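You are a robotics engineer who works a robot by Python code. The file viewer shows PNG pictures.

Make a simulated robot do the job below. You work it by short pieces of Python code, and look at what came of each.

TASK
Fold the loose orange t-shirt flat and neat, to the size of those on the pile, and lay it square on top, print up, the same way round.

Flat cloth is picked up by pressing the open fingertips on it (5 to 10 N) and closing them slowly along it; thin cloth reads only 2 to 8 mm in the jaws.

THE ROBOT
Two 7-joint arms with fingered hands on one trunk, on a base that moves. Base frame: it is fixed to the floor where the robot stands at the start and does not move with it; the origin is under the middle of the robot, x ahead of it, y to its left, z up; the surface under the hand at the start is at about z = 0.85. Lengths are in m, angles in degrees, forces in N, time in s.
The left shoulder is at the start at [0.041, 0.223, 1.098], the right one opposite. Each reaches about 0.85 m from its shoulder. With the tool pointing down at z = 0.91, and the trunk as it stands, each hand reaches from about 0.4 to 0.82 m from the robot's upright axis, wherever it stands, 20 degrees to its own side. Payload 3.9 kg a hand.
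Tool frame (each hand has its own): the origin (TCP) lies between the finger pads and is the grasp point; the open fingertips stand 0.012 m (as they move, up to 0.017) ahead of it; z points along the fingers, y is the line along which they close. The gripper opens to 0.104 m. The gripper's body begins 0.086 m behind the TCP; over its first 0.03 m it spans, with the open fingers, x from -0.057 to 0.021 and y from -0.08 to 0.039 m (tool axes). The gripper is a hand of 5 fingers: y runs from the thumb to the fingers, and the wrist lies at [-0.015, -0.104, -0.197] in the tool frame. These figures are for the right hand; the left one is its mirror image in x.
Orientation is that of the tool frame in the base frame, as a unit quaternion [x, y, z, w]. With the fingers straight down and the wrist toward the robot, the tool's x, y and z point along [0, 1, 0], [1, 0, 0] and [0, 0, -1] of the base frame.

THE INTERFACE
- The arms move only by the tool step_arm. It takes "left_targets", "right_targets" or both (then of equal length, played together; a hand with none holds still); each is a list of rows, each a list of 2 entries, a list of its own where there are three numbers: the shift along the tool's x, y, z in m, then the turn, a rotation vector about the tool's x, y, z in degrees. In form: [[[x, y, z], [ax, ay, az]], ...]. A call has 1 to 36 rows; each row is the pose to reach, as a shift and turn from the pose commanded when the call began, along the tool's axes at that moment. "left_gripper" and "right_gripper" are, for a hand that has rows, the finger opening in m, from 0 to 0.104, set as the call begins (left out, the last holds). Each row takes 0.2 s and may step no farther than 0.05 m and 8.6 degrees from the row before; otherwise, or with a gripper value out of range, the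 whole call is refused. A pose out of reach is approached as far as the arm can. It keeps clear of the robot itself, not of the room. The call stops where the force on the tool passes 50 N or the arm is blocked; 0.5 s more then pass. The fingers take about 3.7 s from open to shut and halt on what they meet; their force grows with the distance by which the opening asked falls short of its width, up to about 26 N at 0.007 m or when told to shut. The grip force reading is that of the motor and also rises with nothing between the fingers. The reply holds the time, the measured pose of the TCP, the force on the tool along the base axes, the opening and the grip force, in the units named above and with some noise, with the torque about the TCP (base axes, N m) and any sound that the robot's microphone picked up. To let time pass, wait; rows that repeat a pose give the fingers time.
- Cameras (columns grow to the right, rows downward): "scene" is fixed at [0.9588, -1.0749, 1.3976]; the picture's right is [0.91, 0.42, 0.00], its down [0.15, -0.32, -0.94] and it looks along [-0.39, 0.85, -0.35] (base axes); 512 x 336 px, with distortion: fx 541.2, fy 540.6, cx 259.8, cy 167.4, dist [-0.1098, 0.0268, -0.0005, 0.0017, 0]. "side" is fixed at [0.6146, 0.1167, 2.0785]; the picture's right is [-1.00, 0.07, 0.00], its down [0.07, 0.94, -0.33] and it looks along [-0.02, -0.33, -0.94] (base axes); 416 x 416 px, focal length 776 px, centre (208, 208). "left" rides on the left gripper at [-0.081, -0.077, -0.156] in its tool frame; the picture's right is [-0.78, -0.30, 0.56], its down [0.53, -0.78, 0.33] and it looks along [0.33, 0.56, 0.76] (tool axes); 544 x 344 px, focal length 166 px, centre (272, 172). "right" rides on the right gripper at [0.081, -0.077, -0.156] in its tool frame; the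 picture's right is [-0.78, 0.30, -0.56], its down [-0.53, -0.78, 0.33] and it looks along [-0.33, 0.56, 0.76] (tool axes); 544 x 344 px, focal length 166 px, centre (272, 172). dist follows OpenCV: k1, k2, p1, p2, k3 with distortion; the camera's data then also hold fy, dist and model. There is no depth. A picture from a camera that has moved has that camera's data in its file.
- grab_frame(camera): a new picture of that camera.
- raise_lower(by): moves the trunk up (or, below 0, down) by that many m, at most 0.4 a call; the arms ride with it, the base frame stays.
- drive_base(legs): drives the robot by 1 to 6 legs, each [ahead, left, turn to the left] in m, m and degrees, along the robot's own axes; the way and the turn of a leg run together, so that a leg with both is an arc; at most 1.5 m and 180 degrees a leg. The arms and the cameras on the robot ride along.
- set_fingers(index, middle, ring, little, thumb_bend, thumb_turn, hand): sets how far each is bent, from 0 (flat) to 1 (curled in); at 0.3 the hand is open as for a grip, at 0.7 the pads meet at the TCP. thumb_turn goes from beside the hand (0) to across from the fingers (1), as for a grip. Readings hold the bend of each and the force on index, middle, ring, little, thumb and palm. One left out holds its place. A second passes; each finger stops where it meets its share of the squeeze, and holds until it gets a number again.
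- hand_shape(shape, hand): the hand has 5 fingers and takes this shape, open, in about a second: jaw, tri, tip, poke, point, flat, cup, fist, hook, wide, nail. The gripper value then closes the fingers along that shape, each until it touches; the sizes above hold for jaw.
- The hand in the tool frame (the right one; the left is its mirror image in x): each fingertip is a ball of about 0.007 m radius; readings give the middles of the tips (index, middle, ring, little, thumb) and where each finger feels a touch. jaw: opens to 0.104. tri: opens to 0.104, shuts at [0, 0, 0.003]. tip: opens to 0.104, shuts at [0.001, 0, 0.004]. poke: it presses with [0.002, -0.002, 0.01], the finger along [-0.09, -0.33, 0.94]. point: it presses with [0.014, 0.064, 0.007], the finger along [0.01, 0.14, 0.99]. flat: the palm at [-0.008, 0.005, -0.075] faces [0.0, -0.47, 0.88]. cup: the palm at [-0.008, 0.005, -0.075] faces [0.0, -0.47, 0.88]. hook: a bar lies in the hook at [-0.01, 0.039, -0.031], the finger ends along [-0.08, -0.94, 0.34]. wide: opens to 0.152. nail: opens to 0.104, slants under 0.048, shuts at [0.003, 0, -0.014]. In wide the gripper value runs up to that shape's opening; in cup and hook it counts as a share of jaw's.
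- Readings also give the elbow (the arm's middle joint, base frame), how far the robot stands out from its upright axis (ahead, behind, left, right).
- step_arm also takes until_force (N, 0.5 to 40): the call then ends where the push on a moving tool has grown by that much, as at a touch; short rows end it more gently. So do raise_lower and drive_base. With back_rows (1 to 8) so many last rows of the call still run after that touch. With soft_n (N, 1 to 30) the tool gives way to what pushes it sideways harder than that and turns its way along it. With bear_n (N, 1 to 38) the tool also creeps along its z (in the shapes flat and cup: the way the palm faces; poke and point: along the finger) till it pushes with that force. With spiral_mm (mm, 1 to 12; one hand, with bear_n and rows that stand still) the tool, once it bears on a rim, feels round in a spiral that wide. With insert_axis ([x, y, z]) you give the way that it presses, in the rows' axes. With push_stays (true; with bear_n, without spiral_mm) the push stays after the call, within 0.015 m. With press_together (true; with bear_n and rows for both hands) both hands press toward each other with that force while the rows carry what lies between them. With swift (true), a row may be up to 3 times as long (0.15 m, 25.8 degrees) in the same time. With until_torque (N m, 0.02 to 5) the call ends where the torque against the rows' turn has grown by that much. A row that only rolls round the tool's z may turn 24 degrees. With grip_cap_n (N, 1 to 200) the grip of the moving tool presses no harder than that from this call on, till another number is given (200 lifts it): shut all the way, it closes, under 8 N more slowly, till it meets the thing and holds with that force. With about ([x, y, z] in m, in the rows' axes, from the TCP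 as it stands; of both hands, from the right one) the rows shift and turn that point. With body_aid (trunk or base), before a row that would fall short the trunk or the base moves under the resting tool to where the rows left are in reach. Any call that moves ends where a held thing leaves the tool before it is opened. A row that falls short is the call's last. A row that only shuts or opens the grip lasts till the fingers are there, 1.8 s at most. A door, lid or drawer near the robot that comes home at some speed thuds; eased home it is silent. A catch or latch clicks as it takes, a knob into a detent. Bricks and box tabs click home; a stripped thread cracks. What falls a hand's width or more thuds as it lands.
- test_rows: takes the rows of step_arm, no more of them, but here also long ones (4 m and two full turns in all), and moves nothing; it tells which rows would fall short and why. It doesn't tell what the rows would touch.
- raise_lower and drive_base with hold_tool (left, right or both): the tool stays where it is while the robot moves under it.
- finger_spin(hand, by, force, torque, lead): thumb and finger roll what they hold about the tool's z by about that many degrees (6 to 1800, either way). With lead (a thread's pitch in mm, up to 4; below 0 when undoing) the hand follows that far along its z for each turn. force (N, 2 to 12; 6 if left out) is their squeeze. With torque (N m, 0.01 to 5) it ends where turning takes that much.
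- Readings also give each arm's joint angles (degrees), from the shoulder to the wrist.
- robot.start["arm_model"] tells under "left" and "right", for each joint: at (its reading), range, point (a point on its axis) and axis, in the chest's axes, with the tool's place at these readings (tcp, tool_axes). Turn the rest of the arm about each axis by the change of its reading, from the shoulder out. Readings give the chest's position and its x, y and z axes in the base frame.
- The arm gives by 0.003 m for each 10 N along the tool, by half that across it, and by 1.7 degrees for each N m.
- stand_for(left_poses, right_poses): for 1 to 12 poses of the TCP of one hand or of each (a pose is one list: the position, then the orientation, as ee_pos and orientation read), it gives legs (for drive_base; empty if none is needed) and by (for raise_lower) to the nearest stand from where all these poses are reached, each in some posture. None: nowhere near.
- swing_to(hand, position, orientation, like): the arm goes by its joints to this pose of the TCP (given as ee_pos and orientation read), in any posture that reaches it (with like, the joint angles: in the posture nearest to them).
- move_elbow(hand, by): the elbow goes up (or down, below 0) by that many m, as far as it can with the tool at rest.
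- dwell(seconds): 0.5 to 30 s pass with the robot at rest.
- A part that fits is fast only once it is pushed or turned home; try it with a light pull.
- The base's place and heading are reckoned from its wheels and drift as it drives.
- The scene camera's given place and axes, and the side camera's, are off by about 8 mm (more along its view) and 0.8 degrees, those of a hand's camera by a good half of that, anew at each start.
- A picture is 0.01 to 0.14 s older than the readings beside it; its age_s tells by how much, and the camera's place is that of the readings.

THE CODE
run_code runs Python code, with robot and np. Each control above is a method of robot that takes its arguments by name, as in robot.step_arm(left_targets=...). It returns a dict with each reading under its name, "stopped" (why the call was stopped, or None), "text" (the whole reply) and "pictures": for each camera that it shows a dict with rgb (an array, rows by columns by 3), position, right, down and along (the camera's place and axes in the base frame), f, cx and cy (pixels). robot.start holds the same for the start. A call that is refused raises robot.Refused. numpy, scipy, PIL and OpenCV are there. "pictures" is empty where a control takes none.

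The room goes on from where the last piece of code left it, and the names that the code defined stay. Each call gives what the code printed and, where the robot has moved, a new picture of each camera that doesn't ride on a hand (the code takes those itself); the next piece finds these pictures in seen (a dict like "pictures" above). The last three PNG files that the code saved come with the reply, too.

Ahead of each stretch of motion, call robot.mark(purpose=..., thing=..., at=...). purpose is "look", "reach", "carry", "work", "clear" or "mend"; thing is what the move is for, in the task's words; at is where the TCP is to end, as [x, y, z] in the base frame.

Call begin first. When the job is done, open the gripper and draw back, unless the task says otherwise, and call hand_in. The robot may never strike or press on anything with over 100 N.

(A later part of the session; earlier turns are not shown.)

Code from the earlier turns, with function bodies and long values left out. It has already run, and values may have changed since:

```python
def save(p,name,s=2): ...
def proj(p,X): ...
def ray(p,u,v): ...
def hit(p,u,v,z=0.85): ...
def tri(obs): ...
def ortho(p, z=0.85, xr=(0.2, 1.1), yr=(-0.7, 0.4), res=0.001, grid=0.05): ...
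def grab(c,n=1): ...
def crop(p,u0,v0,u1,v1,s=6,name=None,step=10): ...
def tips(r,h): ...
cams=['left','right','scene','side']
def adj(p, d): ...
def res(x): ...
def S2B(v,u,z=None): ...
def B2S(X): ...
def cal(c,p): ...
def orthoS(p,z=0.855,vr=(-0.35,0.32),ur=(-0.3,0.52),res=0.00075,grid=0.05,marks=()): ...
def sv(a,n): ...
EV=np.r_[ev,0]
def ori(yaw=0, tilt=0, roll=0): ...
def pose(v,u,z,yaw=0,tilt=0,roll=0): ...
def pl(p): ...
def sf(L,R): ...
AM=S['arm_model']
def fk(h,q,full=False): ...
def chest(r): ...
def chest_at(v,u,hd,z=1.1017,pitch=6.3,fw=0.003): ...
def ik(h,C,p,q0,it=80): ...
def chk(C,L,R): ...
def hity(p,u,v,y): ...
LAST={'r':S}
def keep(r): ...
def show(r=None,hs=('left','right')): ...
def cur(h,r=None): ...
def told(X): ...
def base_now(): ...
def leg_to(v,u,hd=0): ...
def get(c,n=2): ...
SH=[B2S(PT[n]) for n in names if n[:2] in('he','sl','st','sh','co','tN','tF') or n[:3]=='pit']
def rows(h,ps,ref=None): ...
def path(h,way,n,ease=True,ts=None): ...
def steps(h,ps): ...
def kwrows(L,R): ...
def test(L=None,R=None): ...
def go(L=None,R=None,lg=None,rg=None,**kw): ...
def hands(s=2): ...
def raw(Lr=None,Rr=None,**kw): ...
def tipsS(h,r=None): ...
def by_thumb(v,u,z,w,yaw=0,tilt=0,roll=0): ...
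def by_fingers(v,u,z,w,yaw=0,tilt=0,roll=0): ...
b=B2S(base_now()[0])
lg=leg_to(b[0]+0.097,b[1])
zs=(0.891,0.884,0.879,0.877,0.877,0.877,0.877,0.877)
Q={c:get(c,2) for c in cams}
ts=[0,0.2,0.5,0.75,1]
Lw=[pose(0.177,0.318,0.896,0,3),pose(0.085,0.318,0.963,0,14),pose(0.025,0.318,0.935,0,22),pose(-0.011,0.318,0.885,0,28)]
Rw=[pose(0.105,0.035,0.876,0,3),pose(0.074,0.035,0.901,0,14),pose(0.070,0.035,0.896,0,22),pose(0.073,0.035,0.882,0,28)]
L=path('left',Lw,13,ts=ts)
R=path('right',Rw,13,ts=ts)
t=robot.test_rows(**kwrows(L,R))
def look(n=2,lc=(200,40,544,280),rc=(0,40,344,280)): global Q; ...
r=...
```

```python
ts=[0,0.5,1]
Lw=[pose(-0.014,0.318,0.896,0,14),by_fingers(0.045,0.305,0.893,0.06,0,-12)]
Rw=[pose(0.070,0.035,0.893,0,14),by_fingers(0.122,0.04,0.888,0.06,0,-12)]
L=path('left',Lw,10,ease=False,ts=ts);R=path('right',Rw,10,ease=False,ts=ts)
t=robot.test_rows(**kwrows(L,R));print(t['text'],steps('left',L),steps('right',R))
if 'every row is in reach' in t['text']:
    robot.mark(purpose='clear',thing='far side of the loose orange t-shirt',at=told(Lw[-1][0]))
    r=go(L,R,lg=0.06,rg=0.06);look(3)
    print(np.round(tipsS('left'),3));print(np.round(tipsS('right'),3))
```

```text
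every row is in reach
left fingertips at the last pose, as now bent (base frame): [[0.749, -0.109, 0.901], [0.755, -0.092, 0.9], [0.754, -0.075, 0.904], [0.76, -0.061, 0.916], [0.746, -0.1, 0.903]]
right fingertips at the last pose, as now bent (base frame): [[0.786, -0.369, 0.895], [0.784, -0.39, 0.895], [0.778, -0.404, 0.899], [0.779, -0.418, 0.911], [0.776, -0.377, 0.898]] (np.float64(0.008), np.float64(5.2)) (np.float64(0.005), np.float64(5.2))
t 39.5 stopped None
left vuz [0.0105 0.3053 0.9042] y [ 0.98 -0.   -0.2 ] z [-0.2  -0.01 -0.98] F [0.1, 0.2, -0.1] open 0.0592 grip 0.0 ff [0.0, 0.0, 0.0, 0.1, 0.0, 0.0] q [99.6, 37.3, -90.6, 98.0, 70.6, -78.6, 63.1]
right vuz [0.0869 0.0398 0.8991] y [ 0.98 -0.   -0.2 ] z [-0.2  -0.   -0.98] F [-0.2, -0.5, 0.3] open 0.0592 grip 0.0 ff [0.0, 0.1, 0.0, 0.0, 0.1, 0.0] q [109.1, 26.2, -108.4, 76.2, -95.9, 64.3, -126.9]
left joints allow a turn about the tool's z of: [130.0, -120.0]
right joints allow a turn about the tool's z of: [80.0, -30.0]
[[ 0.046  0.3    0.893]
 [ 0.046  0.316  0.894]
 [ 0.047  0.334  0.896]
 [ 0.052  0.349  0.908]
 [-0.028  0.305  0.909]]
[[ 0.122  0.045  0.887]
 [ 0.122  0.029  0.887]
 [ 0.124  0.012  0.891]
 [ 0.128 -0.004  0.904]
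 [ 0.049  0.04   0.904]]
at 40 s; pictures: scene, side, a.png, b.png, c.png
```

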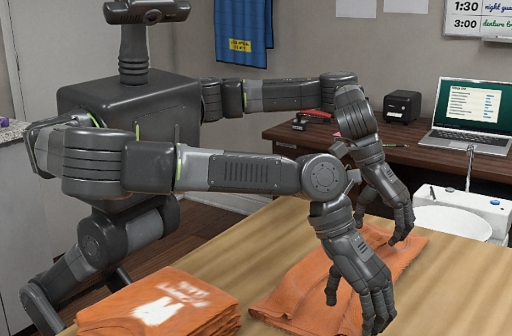

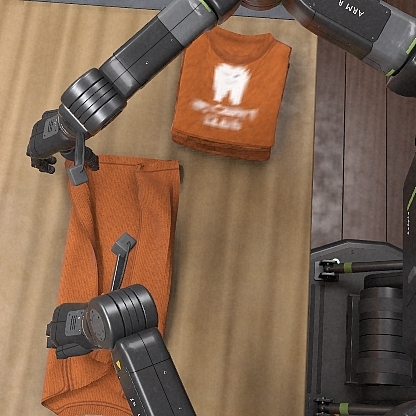

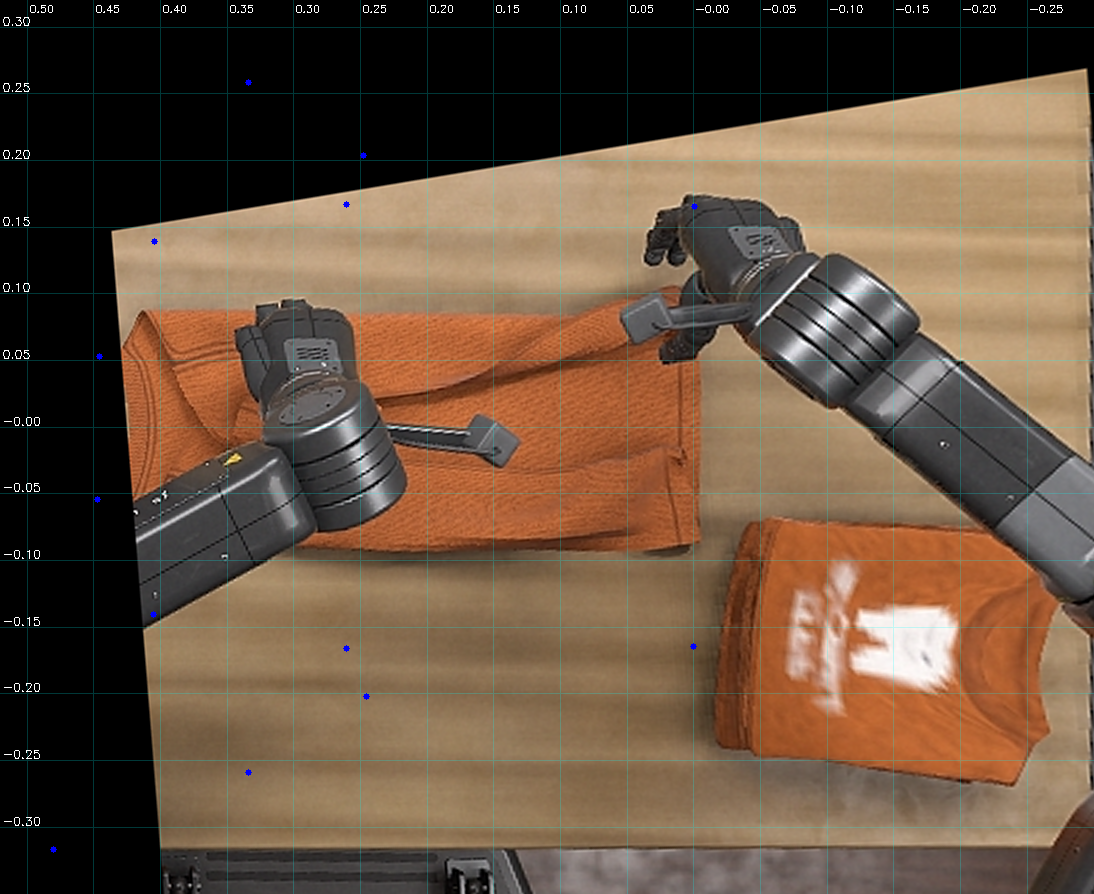

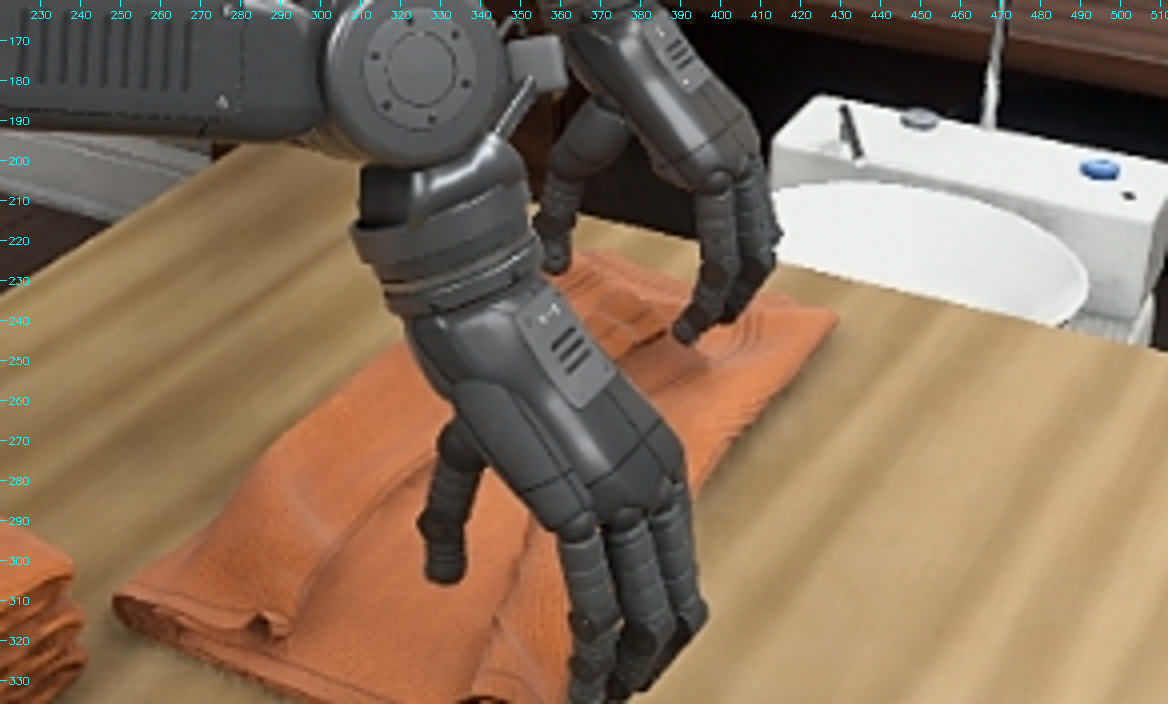

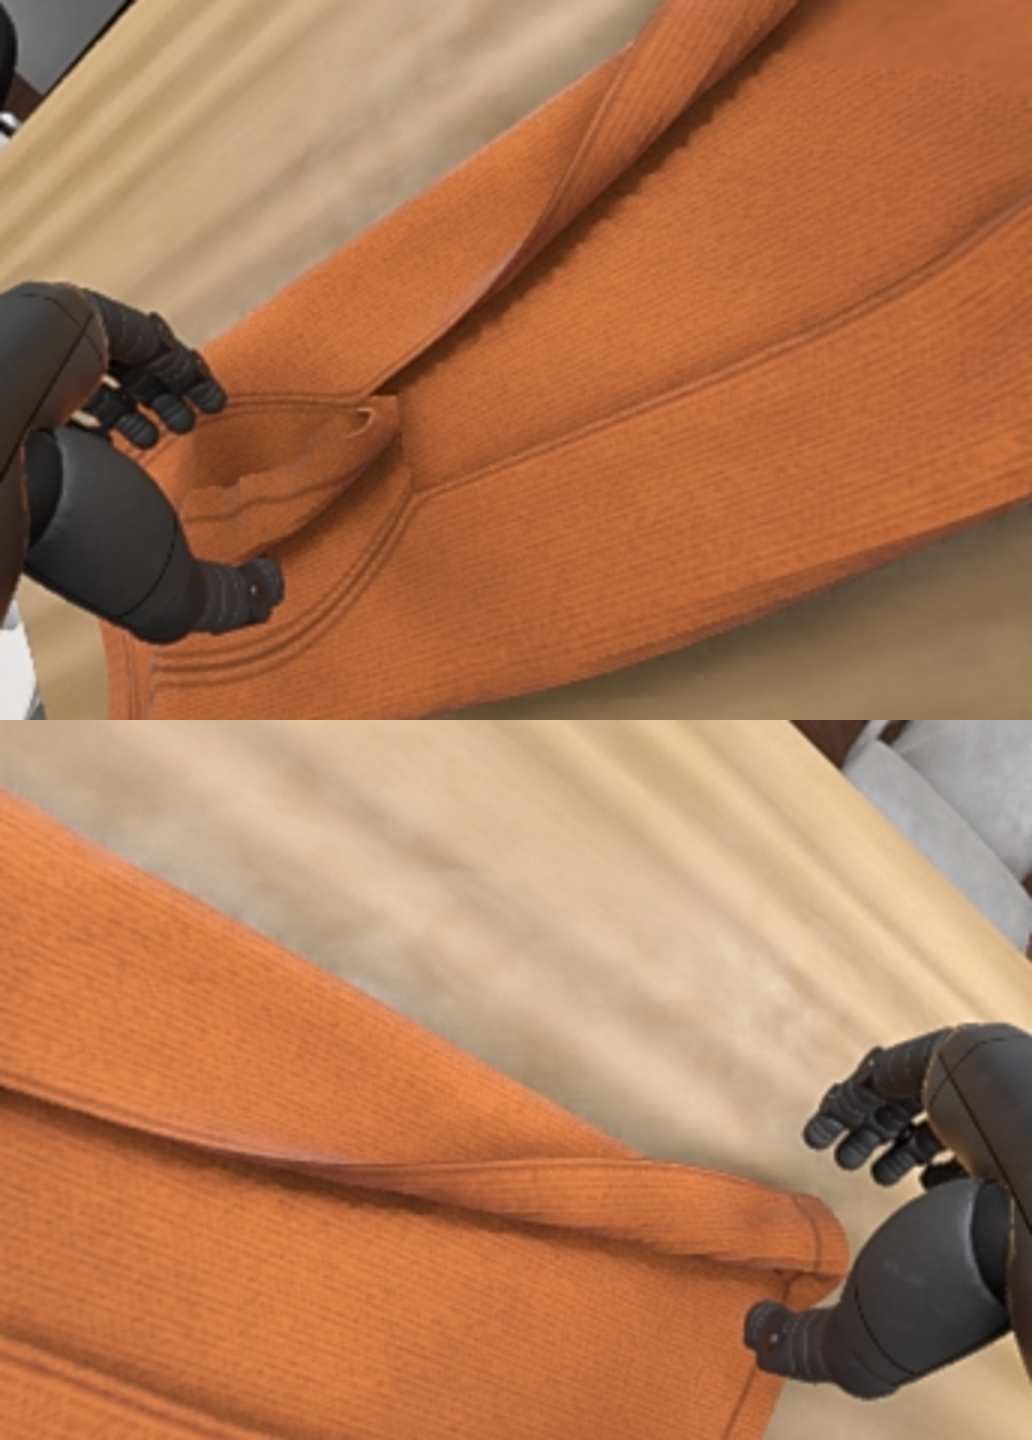

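```python
sv(np.hstack([orthoS(Q['left'],z=0.872,vr=(-0.1,0.13),ur=(0.2,0.45),res=0.0004,grid=0.02),orthoS(Q['right'],z=0.868,vr=(-0.1,0.13),ur=(-0.03,0.2),res=0.0004,grid=0.02)]),'a.png')
sv(np.hstack([crop(Q['side'],55,140,125,210,8),crop(Q['scene'],350,210,420,280,8)]),'b.png')
sv(np.hstack([crop(Q['left'],245,150,355,260,5),crop(Q['right'],190,150,300,260,5)]),'c.png')
```

```text
at 40 s; pictures: a.png, b.png, c.png
```

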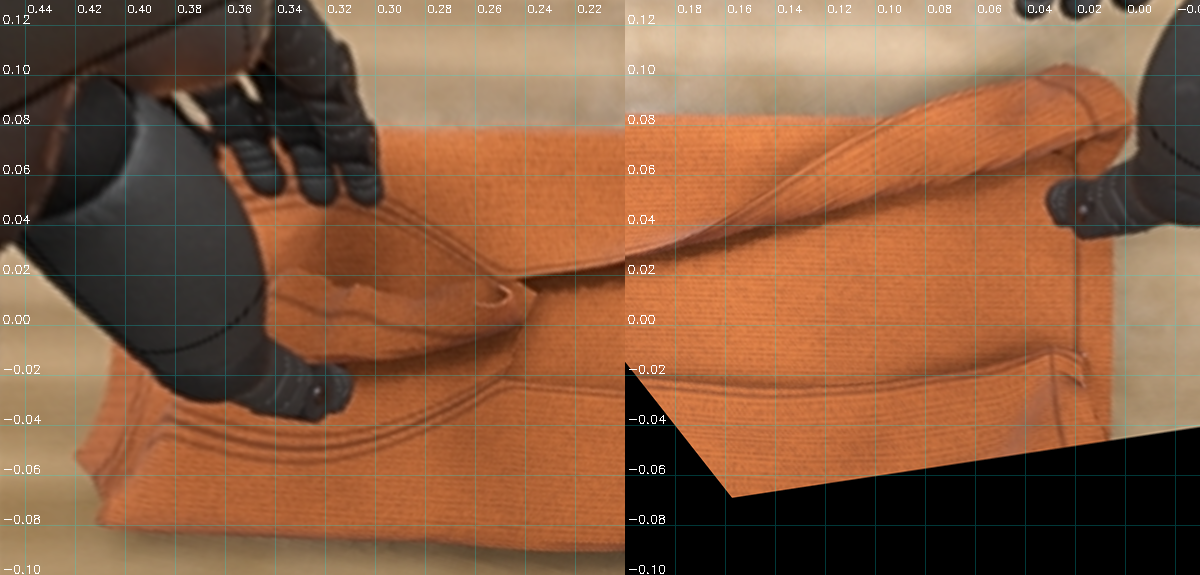

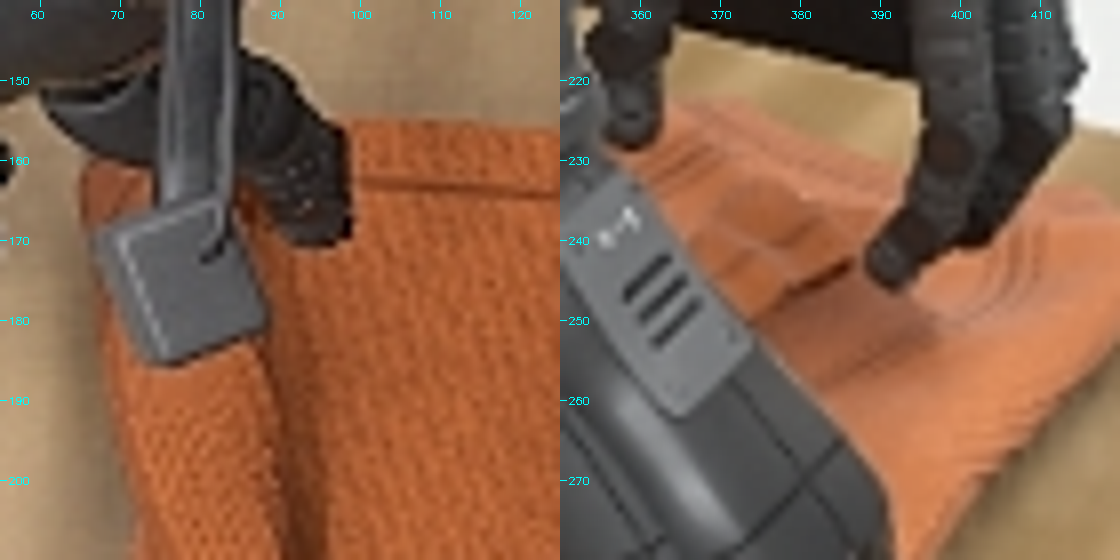

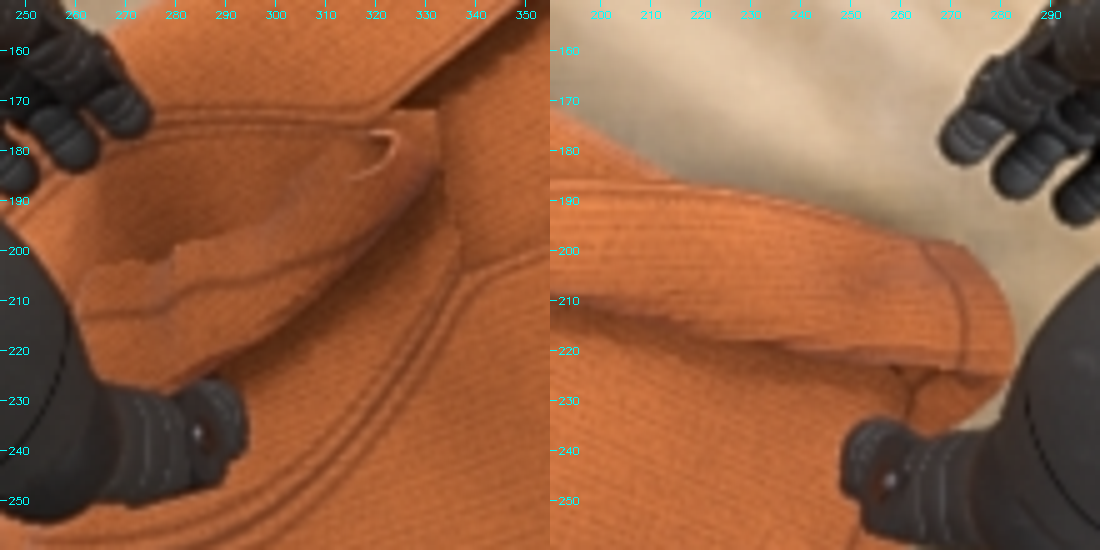

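```python
X,e=tri([(Q['left'],280,199),(Q['scene'],378,246)]);print('cuff free',np.round(B2S(X),3),e)
X,e=tri([(Q['right'],273,199),(Q['side'],65.5,162)]);print('hem corner',np.round(B2S(X),3),e)
X,e=tri([(Q['left'],270,173),(Q['scene'],400,250)]);print('armhole seam',np.round(B2S(X),3),e)
Lw=[by_fingers(0.040,0.297,0.876,0.06,0,-12),by_fingers(0.015,0.295,0.876,0.06,0,-12),by_fingers(-0.015,0.295,0.876,0.06,0,-12),by_fingers(-0.045,0.297,0.876,0.06,0,-12),by_fingers(-0.075,0.30,0.877,0.06,0,-12)]
Rw=[by_fingers(0.120,0.04,0.862,0.06,0,-12),by_fingers(0.100,0.04,0.870,0.06,0,-12),by_fingers(0.078,0.04,0.878,0.06,0,-12),by_fingers(0.045,0.038,0.872,0.06,0,-12),by_fingers(0.010,0.036,0.870,0.06,0,-12)]
ts=[0,0.2,0.4,0.6,0.8,1.0]
L=path('left',Lw,15,ease=False,ts=ts);R=path('right',Rw,15,ease=False,ts=ts)
t=robot.test_rows(**kwrows(L,R));print(t['text'],steps('left',L),steps('right',R))
```

```text
cuff free [0.016 0.306 0.874] [array([0.8, 0.4]), array([ 0.5, -0.2])]
hem corner [0.108 0.014 0.85 ] [array([0.5, 1.9]), array([-1.3,  0.9])]
armhole seam [0.058 0.306 0.874] [array([-2.3, -1. ]), array([-1.5,  0.9])]
every row is in reach
left fingertips at the last pose, as now bent (base frame): [[0.663, -0.099, 0.878], [0.666, -0.082, 0.878], [0.671, -0.066, 0.882], [0.678, -0.052, 0.893], [0.592, -0.081, 0.895]]
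right fingertips at the last pose, as now bent (base frame): [[0.707, -0.361, 0.87], [0.704, -0.378, 0.87], [0.703, -0.395, 0.874], [0.705, -0.41, 0.886], [0.634, -0.355, 0.887]] (np.float64(0.01), np.float64(0.2)) (np.float64(0.013), np.float64(0.1))
at 40 s; pictures: scene, side
```

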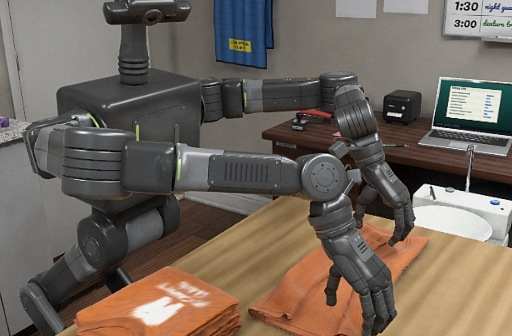

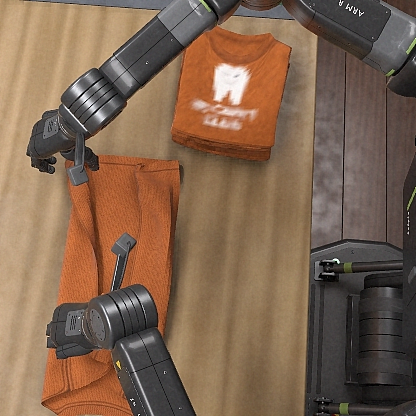

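```python
Lw=[by_fingers(0.036,0.297,0.8745,0.06,0,-12),by_fingers(0.012,0.295,0.873,0.06,0,-12),by_fingers(-0.015,0.295,0.874,0.06,0,-12),by_fingers(-0.045,0.297,0.875,0.06,0,-12),by_fingers(-0.072,0.30,0.877,0.06,0,-12)]
Rw=[by_fingers(0.117,0.052,0.8605,0.06,0,-12),by_fingers(0.098,0.051,0.865,0.06,0,-12),by_fingers(0.078,0.048,0.877,0.06,0,-12),by_fingers(0.045,0.044,0.872,0.06,0,-12),by_fingers(0.012,0.04,0.870,0.06,0,-12)]
L=path('left',Lw,15,ease=False,ts=ts);R=path('right',Rw,15,ease=False,ts=ts)
robot.mark(purpose='work',thing='stroke the curled cuff and hem corner of the t-shirt flat',at=told(Lw[-1][0]))
r=go(L,R);look(3,lc=(200,0,544,240),rc=(0,0,344,240))
print(np.round(tipsS('left'),3));print(np.round(tipsS('right'),3))
```

```text
t 43.7 stopped None
left vuz [-0.1082  0.3001  0.8893] y [ 0.98 -0.01 -0.21] z [-0.21  0.   -0.98] F [0.3, -0.1, -0.1] open 0.0592 grip 0.0 ff [0.1, 0.0, 0.0, 0.1, 0.0, 0.0] q [99.2, 44.6, -92.3, 124.1, 67.1, -84.2, 80.7]
right vuz [-0.0239  0.0403  0.8822] y [ 0.98 -0.   -0.2 ] z [-0.2  -0.   -0.98] F [0.0, -0.4, 0.1] open 0.0592 grip 0.1 ff [0.0, 0.0, 0.0, 0.1, 0.0, 0.0] q [113.1, 36.5, -112.1, 105.7, -105.0, 66.2, -106.2]
left joints allow a turn about the tool's z of: [230.0, -130.0]
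right joints allow a turn about the tool's z of: [140.0, -40.0]
[[-0.072  0.294  0.878]
 [-0.073  0.31   0.878]
 [-0.071  0.328  0.881]
 [-0.066  0.343  0.893]
 [-0.146  0.3    0.895]]
[[ 0.012  0.045  0.871]
 [ 0.011  0.029  0.87 ]
 [ 0.013  0.012  0.874]
 [ 0.017 -0.003  0.888]
 [-0.062  0.04   0.887]]
at 44 s; pictures: scene, side, a.png, b.png, c.png
```

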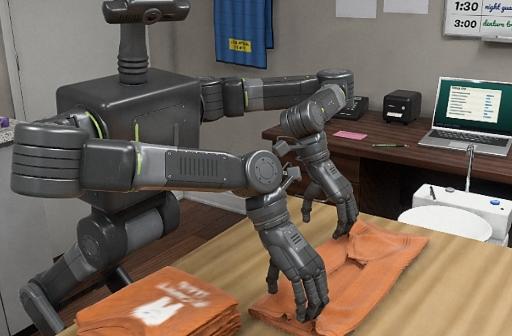

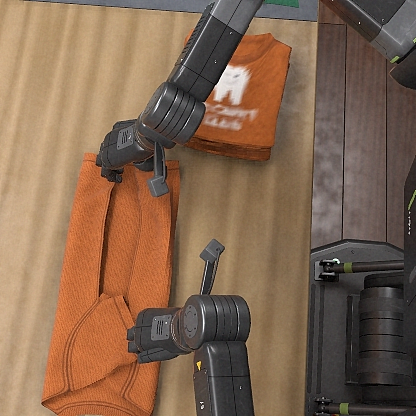

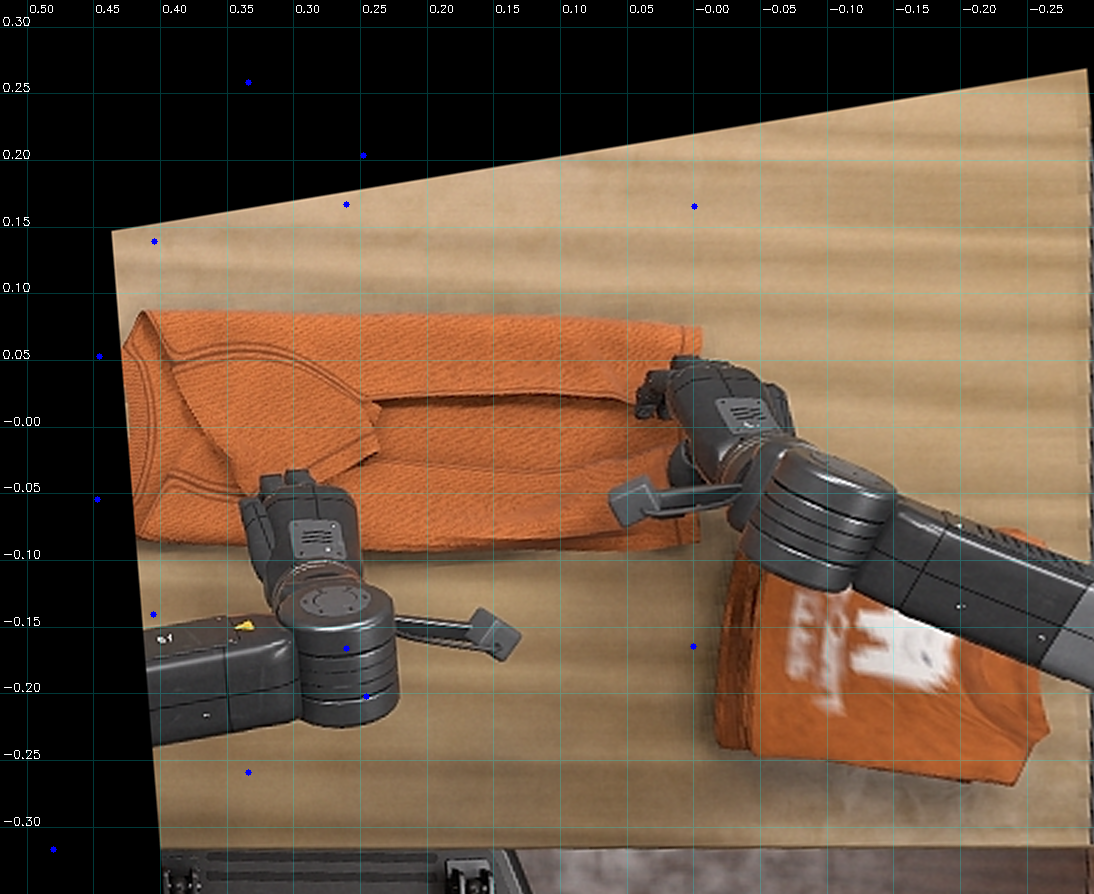

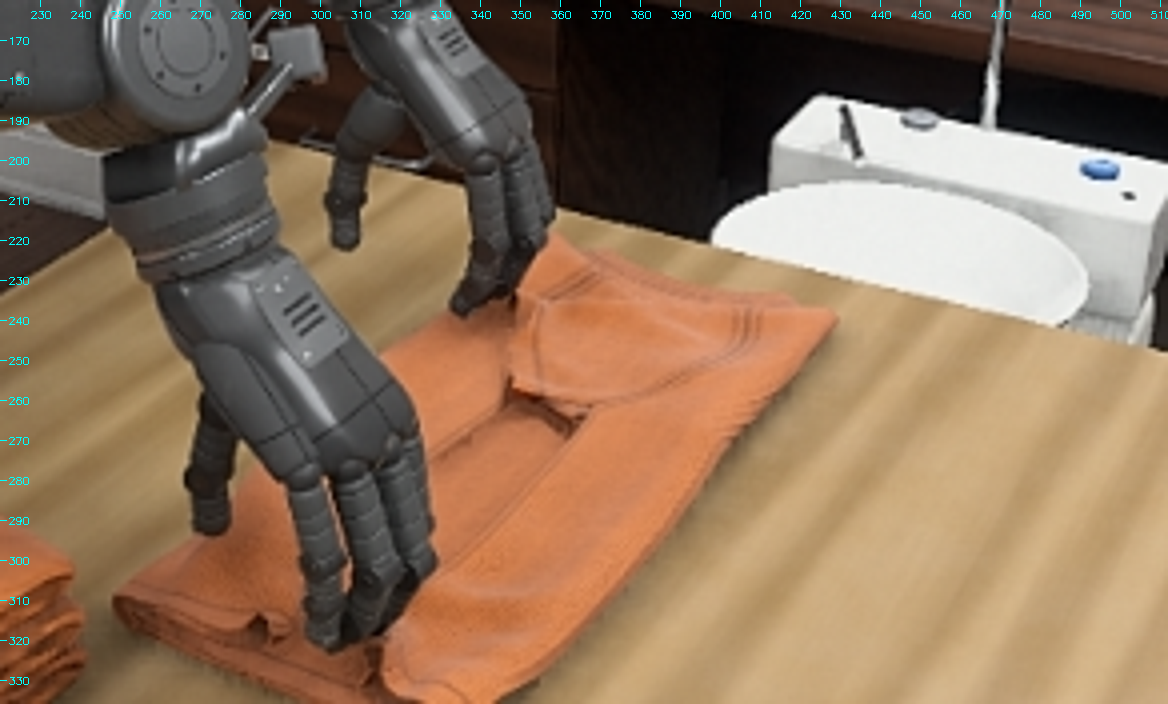

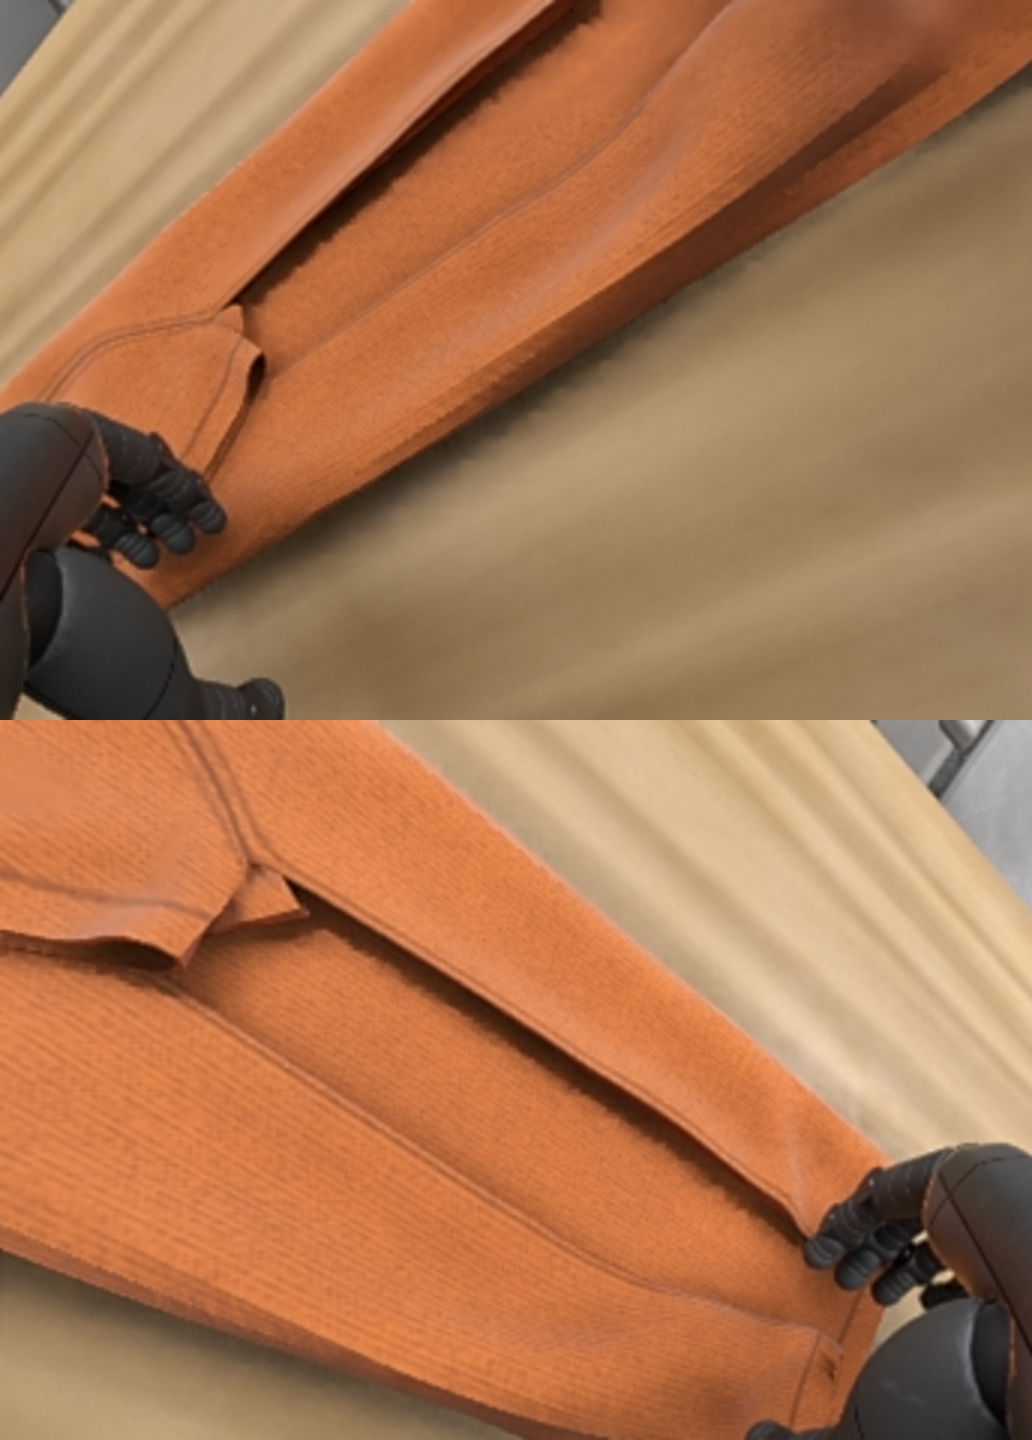

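```python
def hitv(p,u,v,vv):
    d=ray(p,u,v);o=np.array(p['position']);s=(vv-B2S(o)[0])/(d@EV);return B2S(o+d*s)
for uv in [(252,306),(272,291),(283,276),(292,267),(310,253),(322,246)]: print(uv,np.round(hitv(Q['scene'],*uv,-0.078),3))
def ikbest(h,C,p,q0,n=12,seed=0):
    rng=np.random.default_rng(seed);rg=np.array(AM[h]['range']);out=[]
    for k in range(n):
        s=np.array(q0) if k==0 else np.clip(np.array(q0)+rng.normal(0,35,7),rg[:,0],rg[:,1])
        q,e,a,mg,el=ik(h,C,p,s,60)
        if e<0.002 and a<1: out.append((mg,q,el))
    return sorted(out,key=lambda x:-x[0])
def chk2(C,L,R):
    for h,ps in(('left',L),('right',R)):
        q=LAST['r'][h+'_joint angles']
        for p in ps:
            q,e,a,mg,el=ik(h,C,p,q);print(h,np.round(B2S(p[0]),3),np.round(q),'err %.3f %.1f margin %.0f'%(e,a,mg),'elbow',np.round(B2S(el),2))
for (vl,vr) in((0.05,-0.065),):
  Lc=[pose(vl,0.39,0.9,-45),pose(vl,0.39,0.862,-90),pose(vl,0.22,1.02,-90,-12),pose(vl,0.06,0.89,-90,-28),pose(vl,-0.03,0.885,-90,12)]
  Rc=[pose(vr,0.25,0.9,45),pose(vr,0.39,0.862,90),pose(vr,0.22,1.02,90,12),pose(vr,0.06,0.89,90,28),pose(vr,-0.03,0.885,90,-12)]
  for st in((-0.532,0.17),(-0.53,0.25)):
    print('stand',st);chk2(chest_at(*st,0),Lc,Rc)
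```

```text
(252, 306) [-0.078 -0.002  0.874]
(272, 291) [-0.078  0.059  0.871]
(283, 276) [-0.078  0.095  0.882]
(292, 267) [-0.078  0.126  0.885]
(310, 253) [-0.078  0.193  0.883]
(322, 246) [-0.078  0.242  0.876]
stand (-0.532, 0.17)
left [0.05 0.39 0.9 ] [ 90.  51. -81.  87.  92. -58. -11.] err 0.000 0.0 margin 57 elbow [-0.27  0.64  1.08]
left [0.05  0.39  0.862] [ 83.  38. -70.  60. 110. -82. -71.] err 0.000 0.0 margin 33 elbow [-0.23  0.58  1.04]
left [0.05 0.22 1.02] [106.  13. -80.  52. 109. -89. -48.] err 0.000 0.0 margin 26 elbow [-0.17  0.45  1.15]
left [0.05 0.06 0.89] [ 98. -23. -86.   5.  94. -86. -57.] err 0.063 5.9 margin 0 elbow [-0.2   0.25  1.11]
left [ 0.05  -0.03   0.885] [ 170.  -23.  -65.    2.  104. -115. -172.] err 0.668 145.5 margin 0 elbow [-0.42  0.25  1.38]
right [-0.065  0.25   0.9  ] [ 107.   17. -103.  103. -111.   52. -128.] err 0.000 0.0 margin 40 elbow [-0.18 -0.13  1.15]
right [-0.065  0.39   0.862] [  86.   -8.  -81.   62.  -90.   60. -172.] err 0.022 32.7 margin 0 elbow [-0.17  0.01  1.04]
right [-0.065  0.22   1.02 ] [  79.   15.  -46.   90.  -89.   83. -172.] err 0.021 30.8 margin 0 elbow [-0.18 -0.13  1.02]
right [-0.065  0.06   0.89 ] [  44.   21.  -10.   91.  -89.   95. -172.] err 0.042 62.1 margin 0 elbow [-0.29 -0.17  0.87]
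right [-0.065 -0.03   0.885] [  71.   43.  -52.   95.  -89.   93. -172.] err 0.035 51.3 margin 0 elbow [-0.26 -0.26  1.  ]
stand (-0.53, 0.25)
left [0.05 0.39 0.9 ] [ 91.  42. -82.  90.  85. -57.   2.] err 0.000 0.0 margin 54 elbow [-0.23  0.68  1.08]
left [0.05  0.39  0.862] [ 82.  31. -70.  64. 106. -77. -62.] err 0.000 0.0 margin 38 elbow [-0.21  0.63  1.03]
left [0.05 0.22 1.02] [106.   1. -78.  42. 106. -88. -46.] err 0.000 0.0 margin 24 elbow [-0.17  0.46  1.16]
left [0.05 0.06 0.89] [ 97. -18. -88.  16.  95. -83. -44.] err 0.130 11.6 margin 5 elbow [-0.18  0.35  1.1 ]
left [ 0.05  -0.03   0.885] [ 90. -23. -64.   2. 106. -62. -69.] err 0.118 9.8 margin 0 elbow [-0.19  0.33  1.08]
right [-0.065  0.25   0.9  ] [ 107.   31. -103.  112. -110.   51. -134.] err 0.000 0.0 margin 32 elbow [-0.2  -0.12  1.15]
right [-0.065  0.39   0.862] [  84.    6.  -80.   78.  -90.   61. -172.] err 0.021 30.6 margin 0 elbow [-0.17  0.01  1.03]
right [-0.065  0.22   1.02 ] [  72.   21.  -33.   95.  -89.   93. -172.] err 0.023 34.7 margin 0 elbow [-0.2  -0.08  0.99]
right [-0.065  0.06   0.89 ] [  44.   23.    1.   85.  -89.  106. -172.] err 0.046 67.9 margin 0 elbow [-0.29 -0.1   0.87]
right [-0.065 -0.03   0.885] [  66.   48.  -43.   91.  -89.   98. -172.] err 0.042 62.1 margin 0 elbow [-0.28 -0.21  1.  ]
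at 44 s; pictures: none, as the robot has not moved
```

```python
def chk3(C,L,R,ql,qr):
    out={}
    for h,ps,q in(('left',L,ql),('right',R,qr)):
        out[h]=[]
        for p in ps:
            q,e,a,mg,el=ik(h,C,p,q);out[h].append(q);print(h,np.round(B2S(p[0]),3),np.round(q),'err %.3f %.1f margin %.0f'%(e,a,mg),'elbow',np.round(B2S(el),2))
    return out
vl,vr=-0.068,0.056
Lc=[pose(vl,0.39,0.9,-45),pose(vl,0.395,0.862,-90),pose(vl,0.21,1.02,-90,-12),pose(vl,0.05,0.895,-90,-25),pose(-0.05,0.05,0.9,-90,15),pose(-0.05,-0.05,0.9,-90,20)]
Rc=[pose(vr,0.38,0.95,90),pose(vr,0.395,0.862,90),pose(vr,0.21,1.02,90,12),pose(vr,0.05,0.895,90,25),pose(vr,0.05,0.9,90,-12),pose(vr,-0.05,0.9,90,-12)]
print(chest(LAST['r'])[0],B2S(chest(LAST['r'])[0]))
for st in((-0.532,0.17),(-0.50,0.21)):
    print('stand',st);o=chk3(chest_at(*st,0),Lc,Rc,LAST['r']['left_joint angles'],[95,0,-85,50,95,-65,-30])
```

```text
[ 0.1949 -0.1462  1.1031] [-0.53060078  0.17100509  1.1031    ]
stand (-0.532, 0.17)
left [-0.068  0.39   0.9  ] [ 91.  67. -84. 116.  86. -55.   5.] err 0.000 0.0 margin 28 elbow [-0.35  0.69  1.09]
left [-0.068  0.395  0.862] [ 79.  58. -73.  96. 112. -72. -58.] err 0.000 0.0 margin 43 elbow [-0.31  0.66  1.05]
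left [-0.068  0.21   1.02 ] [106.  27. -79.  90. 109. -83. -25.] err 0.000 0.0 margin 32 elbow [-0.19  0.53  1.15]
left [-0.068  0.05   0.895] [ 99.  -6. -90.  66.  96. -80. -19.] err 0.000 0.0 margin 17 elbow [-0.17  0.34  1.11]
left [-0.05  0.05  0.9 ] [ 79.  15. -71.  84.  96. -55. -31.] err 0.000 0.0 margin 38 elbow [-0.18  0.46  1.01]
left [-0.05 -0.05  0.9 ] [ 78.   1. -71.  71.  94. -50. -33.] err 0.000 0.0 margin 24 elbow [-0.18  0.38  1.  ]
right [0.056 0.38  0.95 ] [ 98. -19. -71.  16. 102. -73. -54.] err 0.042 3.9 margin 4 elbow [-0.19  0.07  1.11]
right [0.056 0.395 0.862] [ 89. -19. -71.  16.  98. -66. -57.] err 0.062 5.3 margin 4 elbow [-0.19  0.07  1.06]
right [0.056 0.21  1.02 ] [ 93.  10. -59.  53. 106. -79. -49.] err 0.000 0.0 margin 33 elbow [-0.17 -0.09  1.09]
right [0.056 0.05  0.895] [ 69.  28. -44.  58. 111. -82. -72.] err 0.000 0.0 margin 33 elbow [-0.22 -0.19  0.98]
right [0.056 0.05  0.9  ] [ 90.  24. -74.  61.  99. -84. -54.] err 0.000 0.0 margin 31 elbow [-0.18 -0.17  1.07]
right [ 0.056 -0.05   0.9  ] [ 92.  34. -78.  60. 105. -86. -64.] err 0.000 0.0 margin 29 elbow [-0.21 -0.22  1.08]
stand (-0.5, 0.21)
left [-0.068  0.39   0.9  ] [ 91.  65. -84. 124.  79. -56.  17.] err 0.000 0.0 margin 20 elbow [-0.3   0.72  1.09]
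left [-0.068  0.395  0.862] [ 80.  58. -76. 106. 109. -67. -49.] err 0.000 0.0 margin 38 elbow [-0.28  0.7   1.05]
left [-0.068  0.21   1.02 ] [106.  23. -79.  94. 108. -80. -16.] err 0.000 0.0 margin 35 elbow [-0.16  0.55  1.16]
left [-0.068  0.05   0.895] [ 99. -11. -90.  66.  95. -79. -13.] err 0.000 0.0 margin 12 elbow [-0.14  0.35  1.11]
left [-0.05  0.05  0.9 ] [ 80.  11. -75.  87.  91. -51. -23.] err 0.000 0.0 margin 34 elbow [-0.14  0.48  1.01]
left [-0.05 -0.05  0.9 ] [ 80.  -3. -76.  72.  91. -45. -25.] err 0.000 0.0 margin 20 elbow [-0.14  0.4   1.01]
right [0.056 0.38  0.95 ] [ 96. -10. -75.  41. 102. -72. -43.] err 0.000 0.0 margin 13 elbow [-0.14  0.06  1.1 ]
right [0.056 0.395 0.862] [ 87. -13. -76.  36.  99. -65. -48.] err 0.000 0.0 margin 10 elbow [-0.15  0.08  1.05]
right [0.056 0.21  1.02 ] [ 90.  20. -60.  69. 108. -78. -43.] err 0.000 0.0 margin 37 elbow [-0.15 -0.11  1.08]
right [0.056 0.05  0.895] [ 65.  36. -42.  67. 114. -83. -70.] err 0.000 0.0 margin 32 elbow [-0.22 -0.2   0.97]
right [0.056 0.05  0.9  ] [ 89.  34. -74.  73. 101. -84. -52.] err 0.000 0.0 margin 31 elbow [-0.18 -0.18  1.07]
right [ 0.056 -0.05   0.9  ] [ 92.  44. -79.  70. 107. -85. -64.] err 0.000 0.0 margin 30 elbow [-0.21 -0.22  1.08]
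at 44 s; pictures: none, as the robot has not moved
```

```python
leg=B2S([0.48,0.087,0])[:2];print('leg',leg)
def score(st,hd,L,R,ql,qr):
    C=chest_at(*st,hd);o=[]
    for h,ps,q in(('left',L,ql),('right',R,qr)):
        m=[]
        for p in ps:
            q,e,a,mg,el=ik(h,C,p,q,50);m.append(round(mg) if e<0.002 else -round(e*1000))
        o.append(m)
    print(st,hd,'leg dist %.3f'%np.linalg.norm(np.array(st)-leg),o)
for st,hd in[((-0.532,0.17),8),((-0.532,0.17),14),((-0.51,0.19),0),((-0.51,0.19),6),((-0.50,0.17),5),((-0.49,0.17),0),((-0.49,0.18),4)]:
    score(st,hd,Lc,Rc,LAST['r']['left_joint angles'],[95,0,-85,50,95,-65,-30])
vl,vr=0.056,-0.068
Lc2=[pose(vl,0.39,0.9,-45),pose(vl,0.395,0.862,-90),pose(vl,0.21,1.02,-90,-12),pose(vl,0.05,0.895,-90,-20),pose(vl,0.05,0.9,-90,15),pose(vl,-0.05,0.9,-90,15)]
Rc2=[pose(vr,0.38,0.95,90),pose(vr,0.395,0.862,90),pose(vr,0.21,1.02,90,12),pose(vr,0.05,0.895,90,20),pose(vr,0.05,0.9,90,-12),pose(vr,-0.05,0.9,90,-12)]
for st,hd in[((-0.532,0.17),0),((-0.51,0.15),0),((-0.50,0.13),-3)]:
    score(st,hd,Lc2,Rc2,LAST['r']['left_joint angles'],[95,0,-85,50,95,-65,-30])
```

```text
leg [-0.28714611  0.44739987]
(-0.532, 0.17) 8 leg dist 0.370 [[35, 42, 32, 6, 27, 13], [13, 7, 39, 38, 30, 29]]
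(-0.532, 0.17) 14 leg dist 0.370 [[41, 39, 30, -34, 19, 4], [26, 23, 40, 40, 30, 29]]
(-0.51, 0.19) 0 leg dist 0.340 [[22, 42, 34, 15, 37, 22], [5, -8, 38, 35, 30, 29]]
(-0.51, 0.19) 6 leg dist 0.340 [[27, 46, 34, 7, 29, 14], [19, 16, 39, 37, 30, 29]]
(-0.5, 0.17) 5 leg dist 0.350 [[25, 45, 34, 13, 34, 20], [14, 11, 41, 40, 31, 30]]
(-0.49, 0.17) 0 leg dist 0.344 [[19, 38, 35, 20, 42, 27], [6, 2, 40, 39, 32, 30]]
(-0.49, 0.18) 4 leg dist 0.336 [[22, 41, 35, 13, 35, 20], [16, 13, 41, 40, 31, 30]]
(-0.532, 0.17) 0 leg dist 0.370 [[58, 33, 26, -58, -191, -16], [18, 15, 47, 46, 34, 33]]
(-0.51, 0.15) 0 leg dist 0.372 [[53, 34, 27, 11, 31, 14], [15, 13, 47, 40, 36, 35]]
(-0.5, 0.13) -3 leg dist 0.382 [[49, 35, 27, 23, 41, 25], [8, 6, 42, 40, 37, 36]]
at 44 s; pictures: none, as the robot has not moved
```

```python
def spheres(h,C,q):
    c,Rc_=C;P_,R,pts,axs=fk(h,q,True);P_=Rc_@P_+c;R=Rc_@R;pts=pts@Rc_.T+c;m=1 if h=='right' else -1
    S_=[(pts[3]+(pts[5]-pts[3])*t,0.055) for t in np.linspace(0,1,6)]+[(pts[1]+(pts[3]-pts[1])*t,0.06) for t in np.linspace(0.4,1,4)]
    for p,rad in[((-0.015,-0.104,-0.197),0.055),((-0.015,-0.06,-0.15),0.045),((-0.017,-0.01,-0.10),0.045),((-0.017,0.025,-0.05),0.042),((-0.017,0.025,-0.015),0.03),((0,-0.035,-0.04),0.022),((0,-0.025,0),0.012),((0.081,-0.077,-0.156),0.025)]:
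        S_.append((P_+R@(np.array(p)*[m,1,1]),rad))
    return S_,P_
def gap(A,B): return min(np.linalg.norm(a-b)-ra-rb for a,ra in A for b,rb in B)
C=chest_at(-0.505,0.14,0)
qL=ik('left',C,pose(0.056,0.397,0.91,-90),ik('left',C,pose(0.0,0.36,0.92,-45),LAST['r']['left_joint angles'])[0])[0];print(np.round(qL))
q0=ik('right',C,pose(0.0,0.02,0.97,0,-5),LAST['r']['right_joint angles'])[0];print(np.round(q0))
for tgt in[pose(-0.068,0.36,0.97,90),pose(-0.068,0.28,0.97,90),pose(-0.068,0.2,0.97,90)]:
    q1=ik('right',C,tgt,[95,0,-85,50,95,-65,-30])[0];print('target',np.round(B2S(tgt[0]),3),np.round(q1))
    for s in np.linspace(0,1,9):
        A,P_=spheres('right',C,q0+(q1-q0)*s);print('  ',np.round(B2S(P_),2),'gap %.3f'%gap(A,spheres('left',C,qL)[0]),'low %.3f'%min(a[2]-ra for a,ra in A))
```

```text
[ 88.  45. -72.  65. 114. -86. -70.]
[ 115.   39.  -99.  110. -106.   77. -106.]
target [-0.068  0.36   0.97 ] [ 98.  -6. -79.  71.  97. -64. -14.]
   [0.   0.02 0.97] gap 0.282 low 0.953
   [-0.06  0.15  0.99] gap 0.190 low 0.952
   [-0.08  0.26  1.07] gap 0.138 low 1.008
   [-0.06  0.32  1.16] gap 0.121 low 1.065
   [0.01 0.34 1.22] gap 0.109 low 1.062
   [0.08 0.34 1.2 ] gap 0.080 low 1.058
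   [0.11 0.35 1.11] gap 0.040 low 1.046
   [0.05 0.35 1.02] gap -0.026 low 1.004
   [-0.07  0.36  0.97] gap 0.036 low 0.955
target [-0.068  0.28   0.97 ] [ 96.   8. -77.  86.  97. -67. -13.]
   [0.   0.02 0.97] gap 0.282 low 0.953
   [-0.06  0.15  0.99] gap 0.198 low 0.951
   [-0.09  0.24  1.07] gap 0.155 low 1.008
   [-0.07  0.29  1.16] gap 0.145 low 1.063
   [-0.    0.3   1.22] gap 0.141 low 1.059
   [0.07 0.29 1.19] gap 0.121 low 1.054
   [0.1  0.29 1.11] gap 0.078 low 1.043
   [0.04 0.28 1.02] gap 0.032 low 1.002
   [-0.07  0.28  0.97] gap 0.069 low 0.955
target [-0.068  0.2    0.97 ] [ 94.  21. -75.  96. 100. -68. -16.]
   [0.   0.02 0.97] gap 0.282 low 0.953
   [-0.07  0.14  0.99] gap 0.205 low 0.951
   [-0.1   0.23  1.07] gap 0.168 low 1.010
   [-0.07  0.27  1.17] gap 0.166 low 1.061
   [0.   0.26 1.22] gap 0.165 low 1.056
   [0.07 0.24 1.19] gap 0.153 low 1.052
   [0.1  0.22 1.11] gap 0.124 low 1.042
   [0.04 0.21 1.01] gap 0.088 low 0.999
   [-0.07  0.2   0.97] gap 0.117 low 0.955
at 44 s; pictures: none, as the robot has not moved
```

```python
robot.mark(purpose='reach',thing='shoulders of the half-folded orange t-shirt',at=told(S2B(0.056,0.397,0.865)))
L=path('left',[pose(-0.09,0.32,0.935,-18,-8),pose(0.029,0.425,0.925,-90)],13,ts=[0,0.25,1])
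R=path('right',[pose(-0.036,0.04,0.905,0,-11),pose(-0.027,0.05,0.97,0,-5)],13,ts=[0,0.3,1])
t=robot.test_rows(**kwrows(L,R));print(t['text'],steps('left',L),steps('right',R))
if 'every row is in reach' in t['text'] and steps('left',L)[1]<8.5:
    r=go(L,R,lg=0.034,rg=0.034)
    r=keep(robot.drive_base(legs=[leg_to(-0.505,0.14)]));show();print(B2S(base_now()[0]),base_now()[1])
```

```text
every row is in reach
left fingertips at the last pose, as now bent (base frame): [[0.776, -0.022, 0.922], [0.793, -0.025, 0.922], [0.81, -0.028, 0.926], [0.824, -0.033, 0.938], [0.794, 0.051, 0.923]]
right fingertips at the last pose, as now bent (base frame): [[0.71, -0.348, 0.962], [0.707, -0.365, 0.962], [0.705, -0.382, 0.966], [0.705, -0.397, 0.979], [0.635, -0.342, 0.97]] (np.float64(0.02), np.float64(9.3)) (np.float64(0.009), np.float64(0.8))
at 44 s; pictures: scene, side
```

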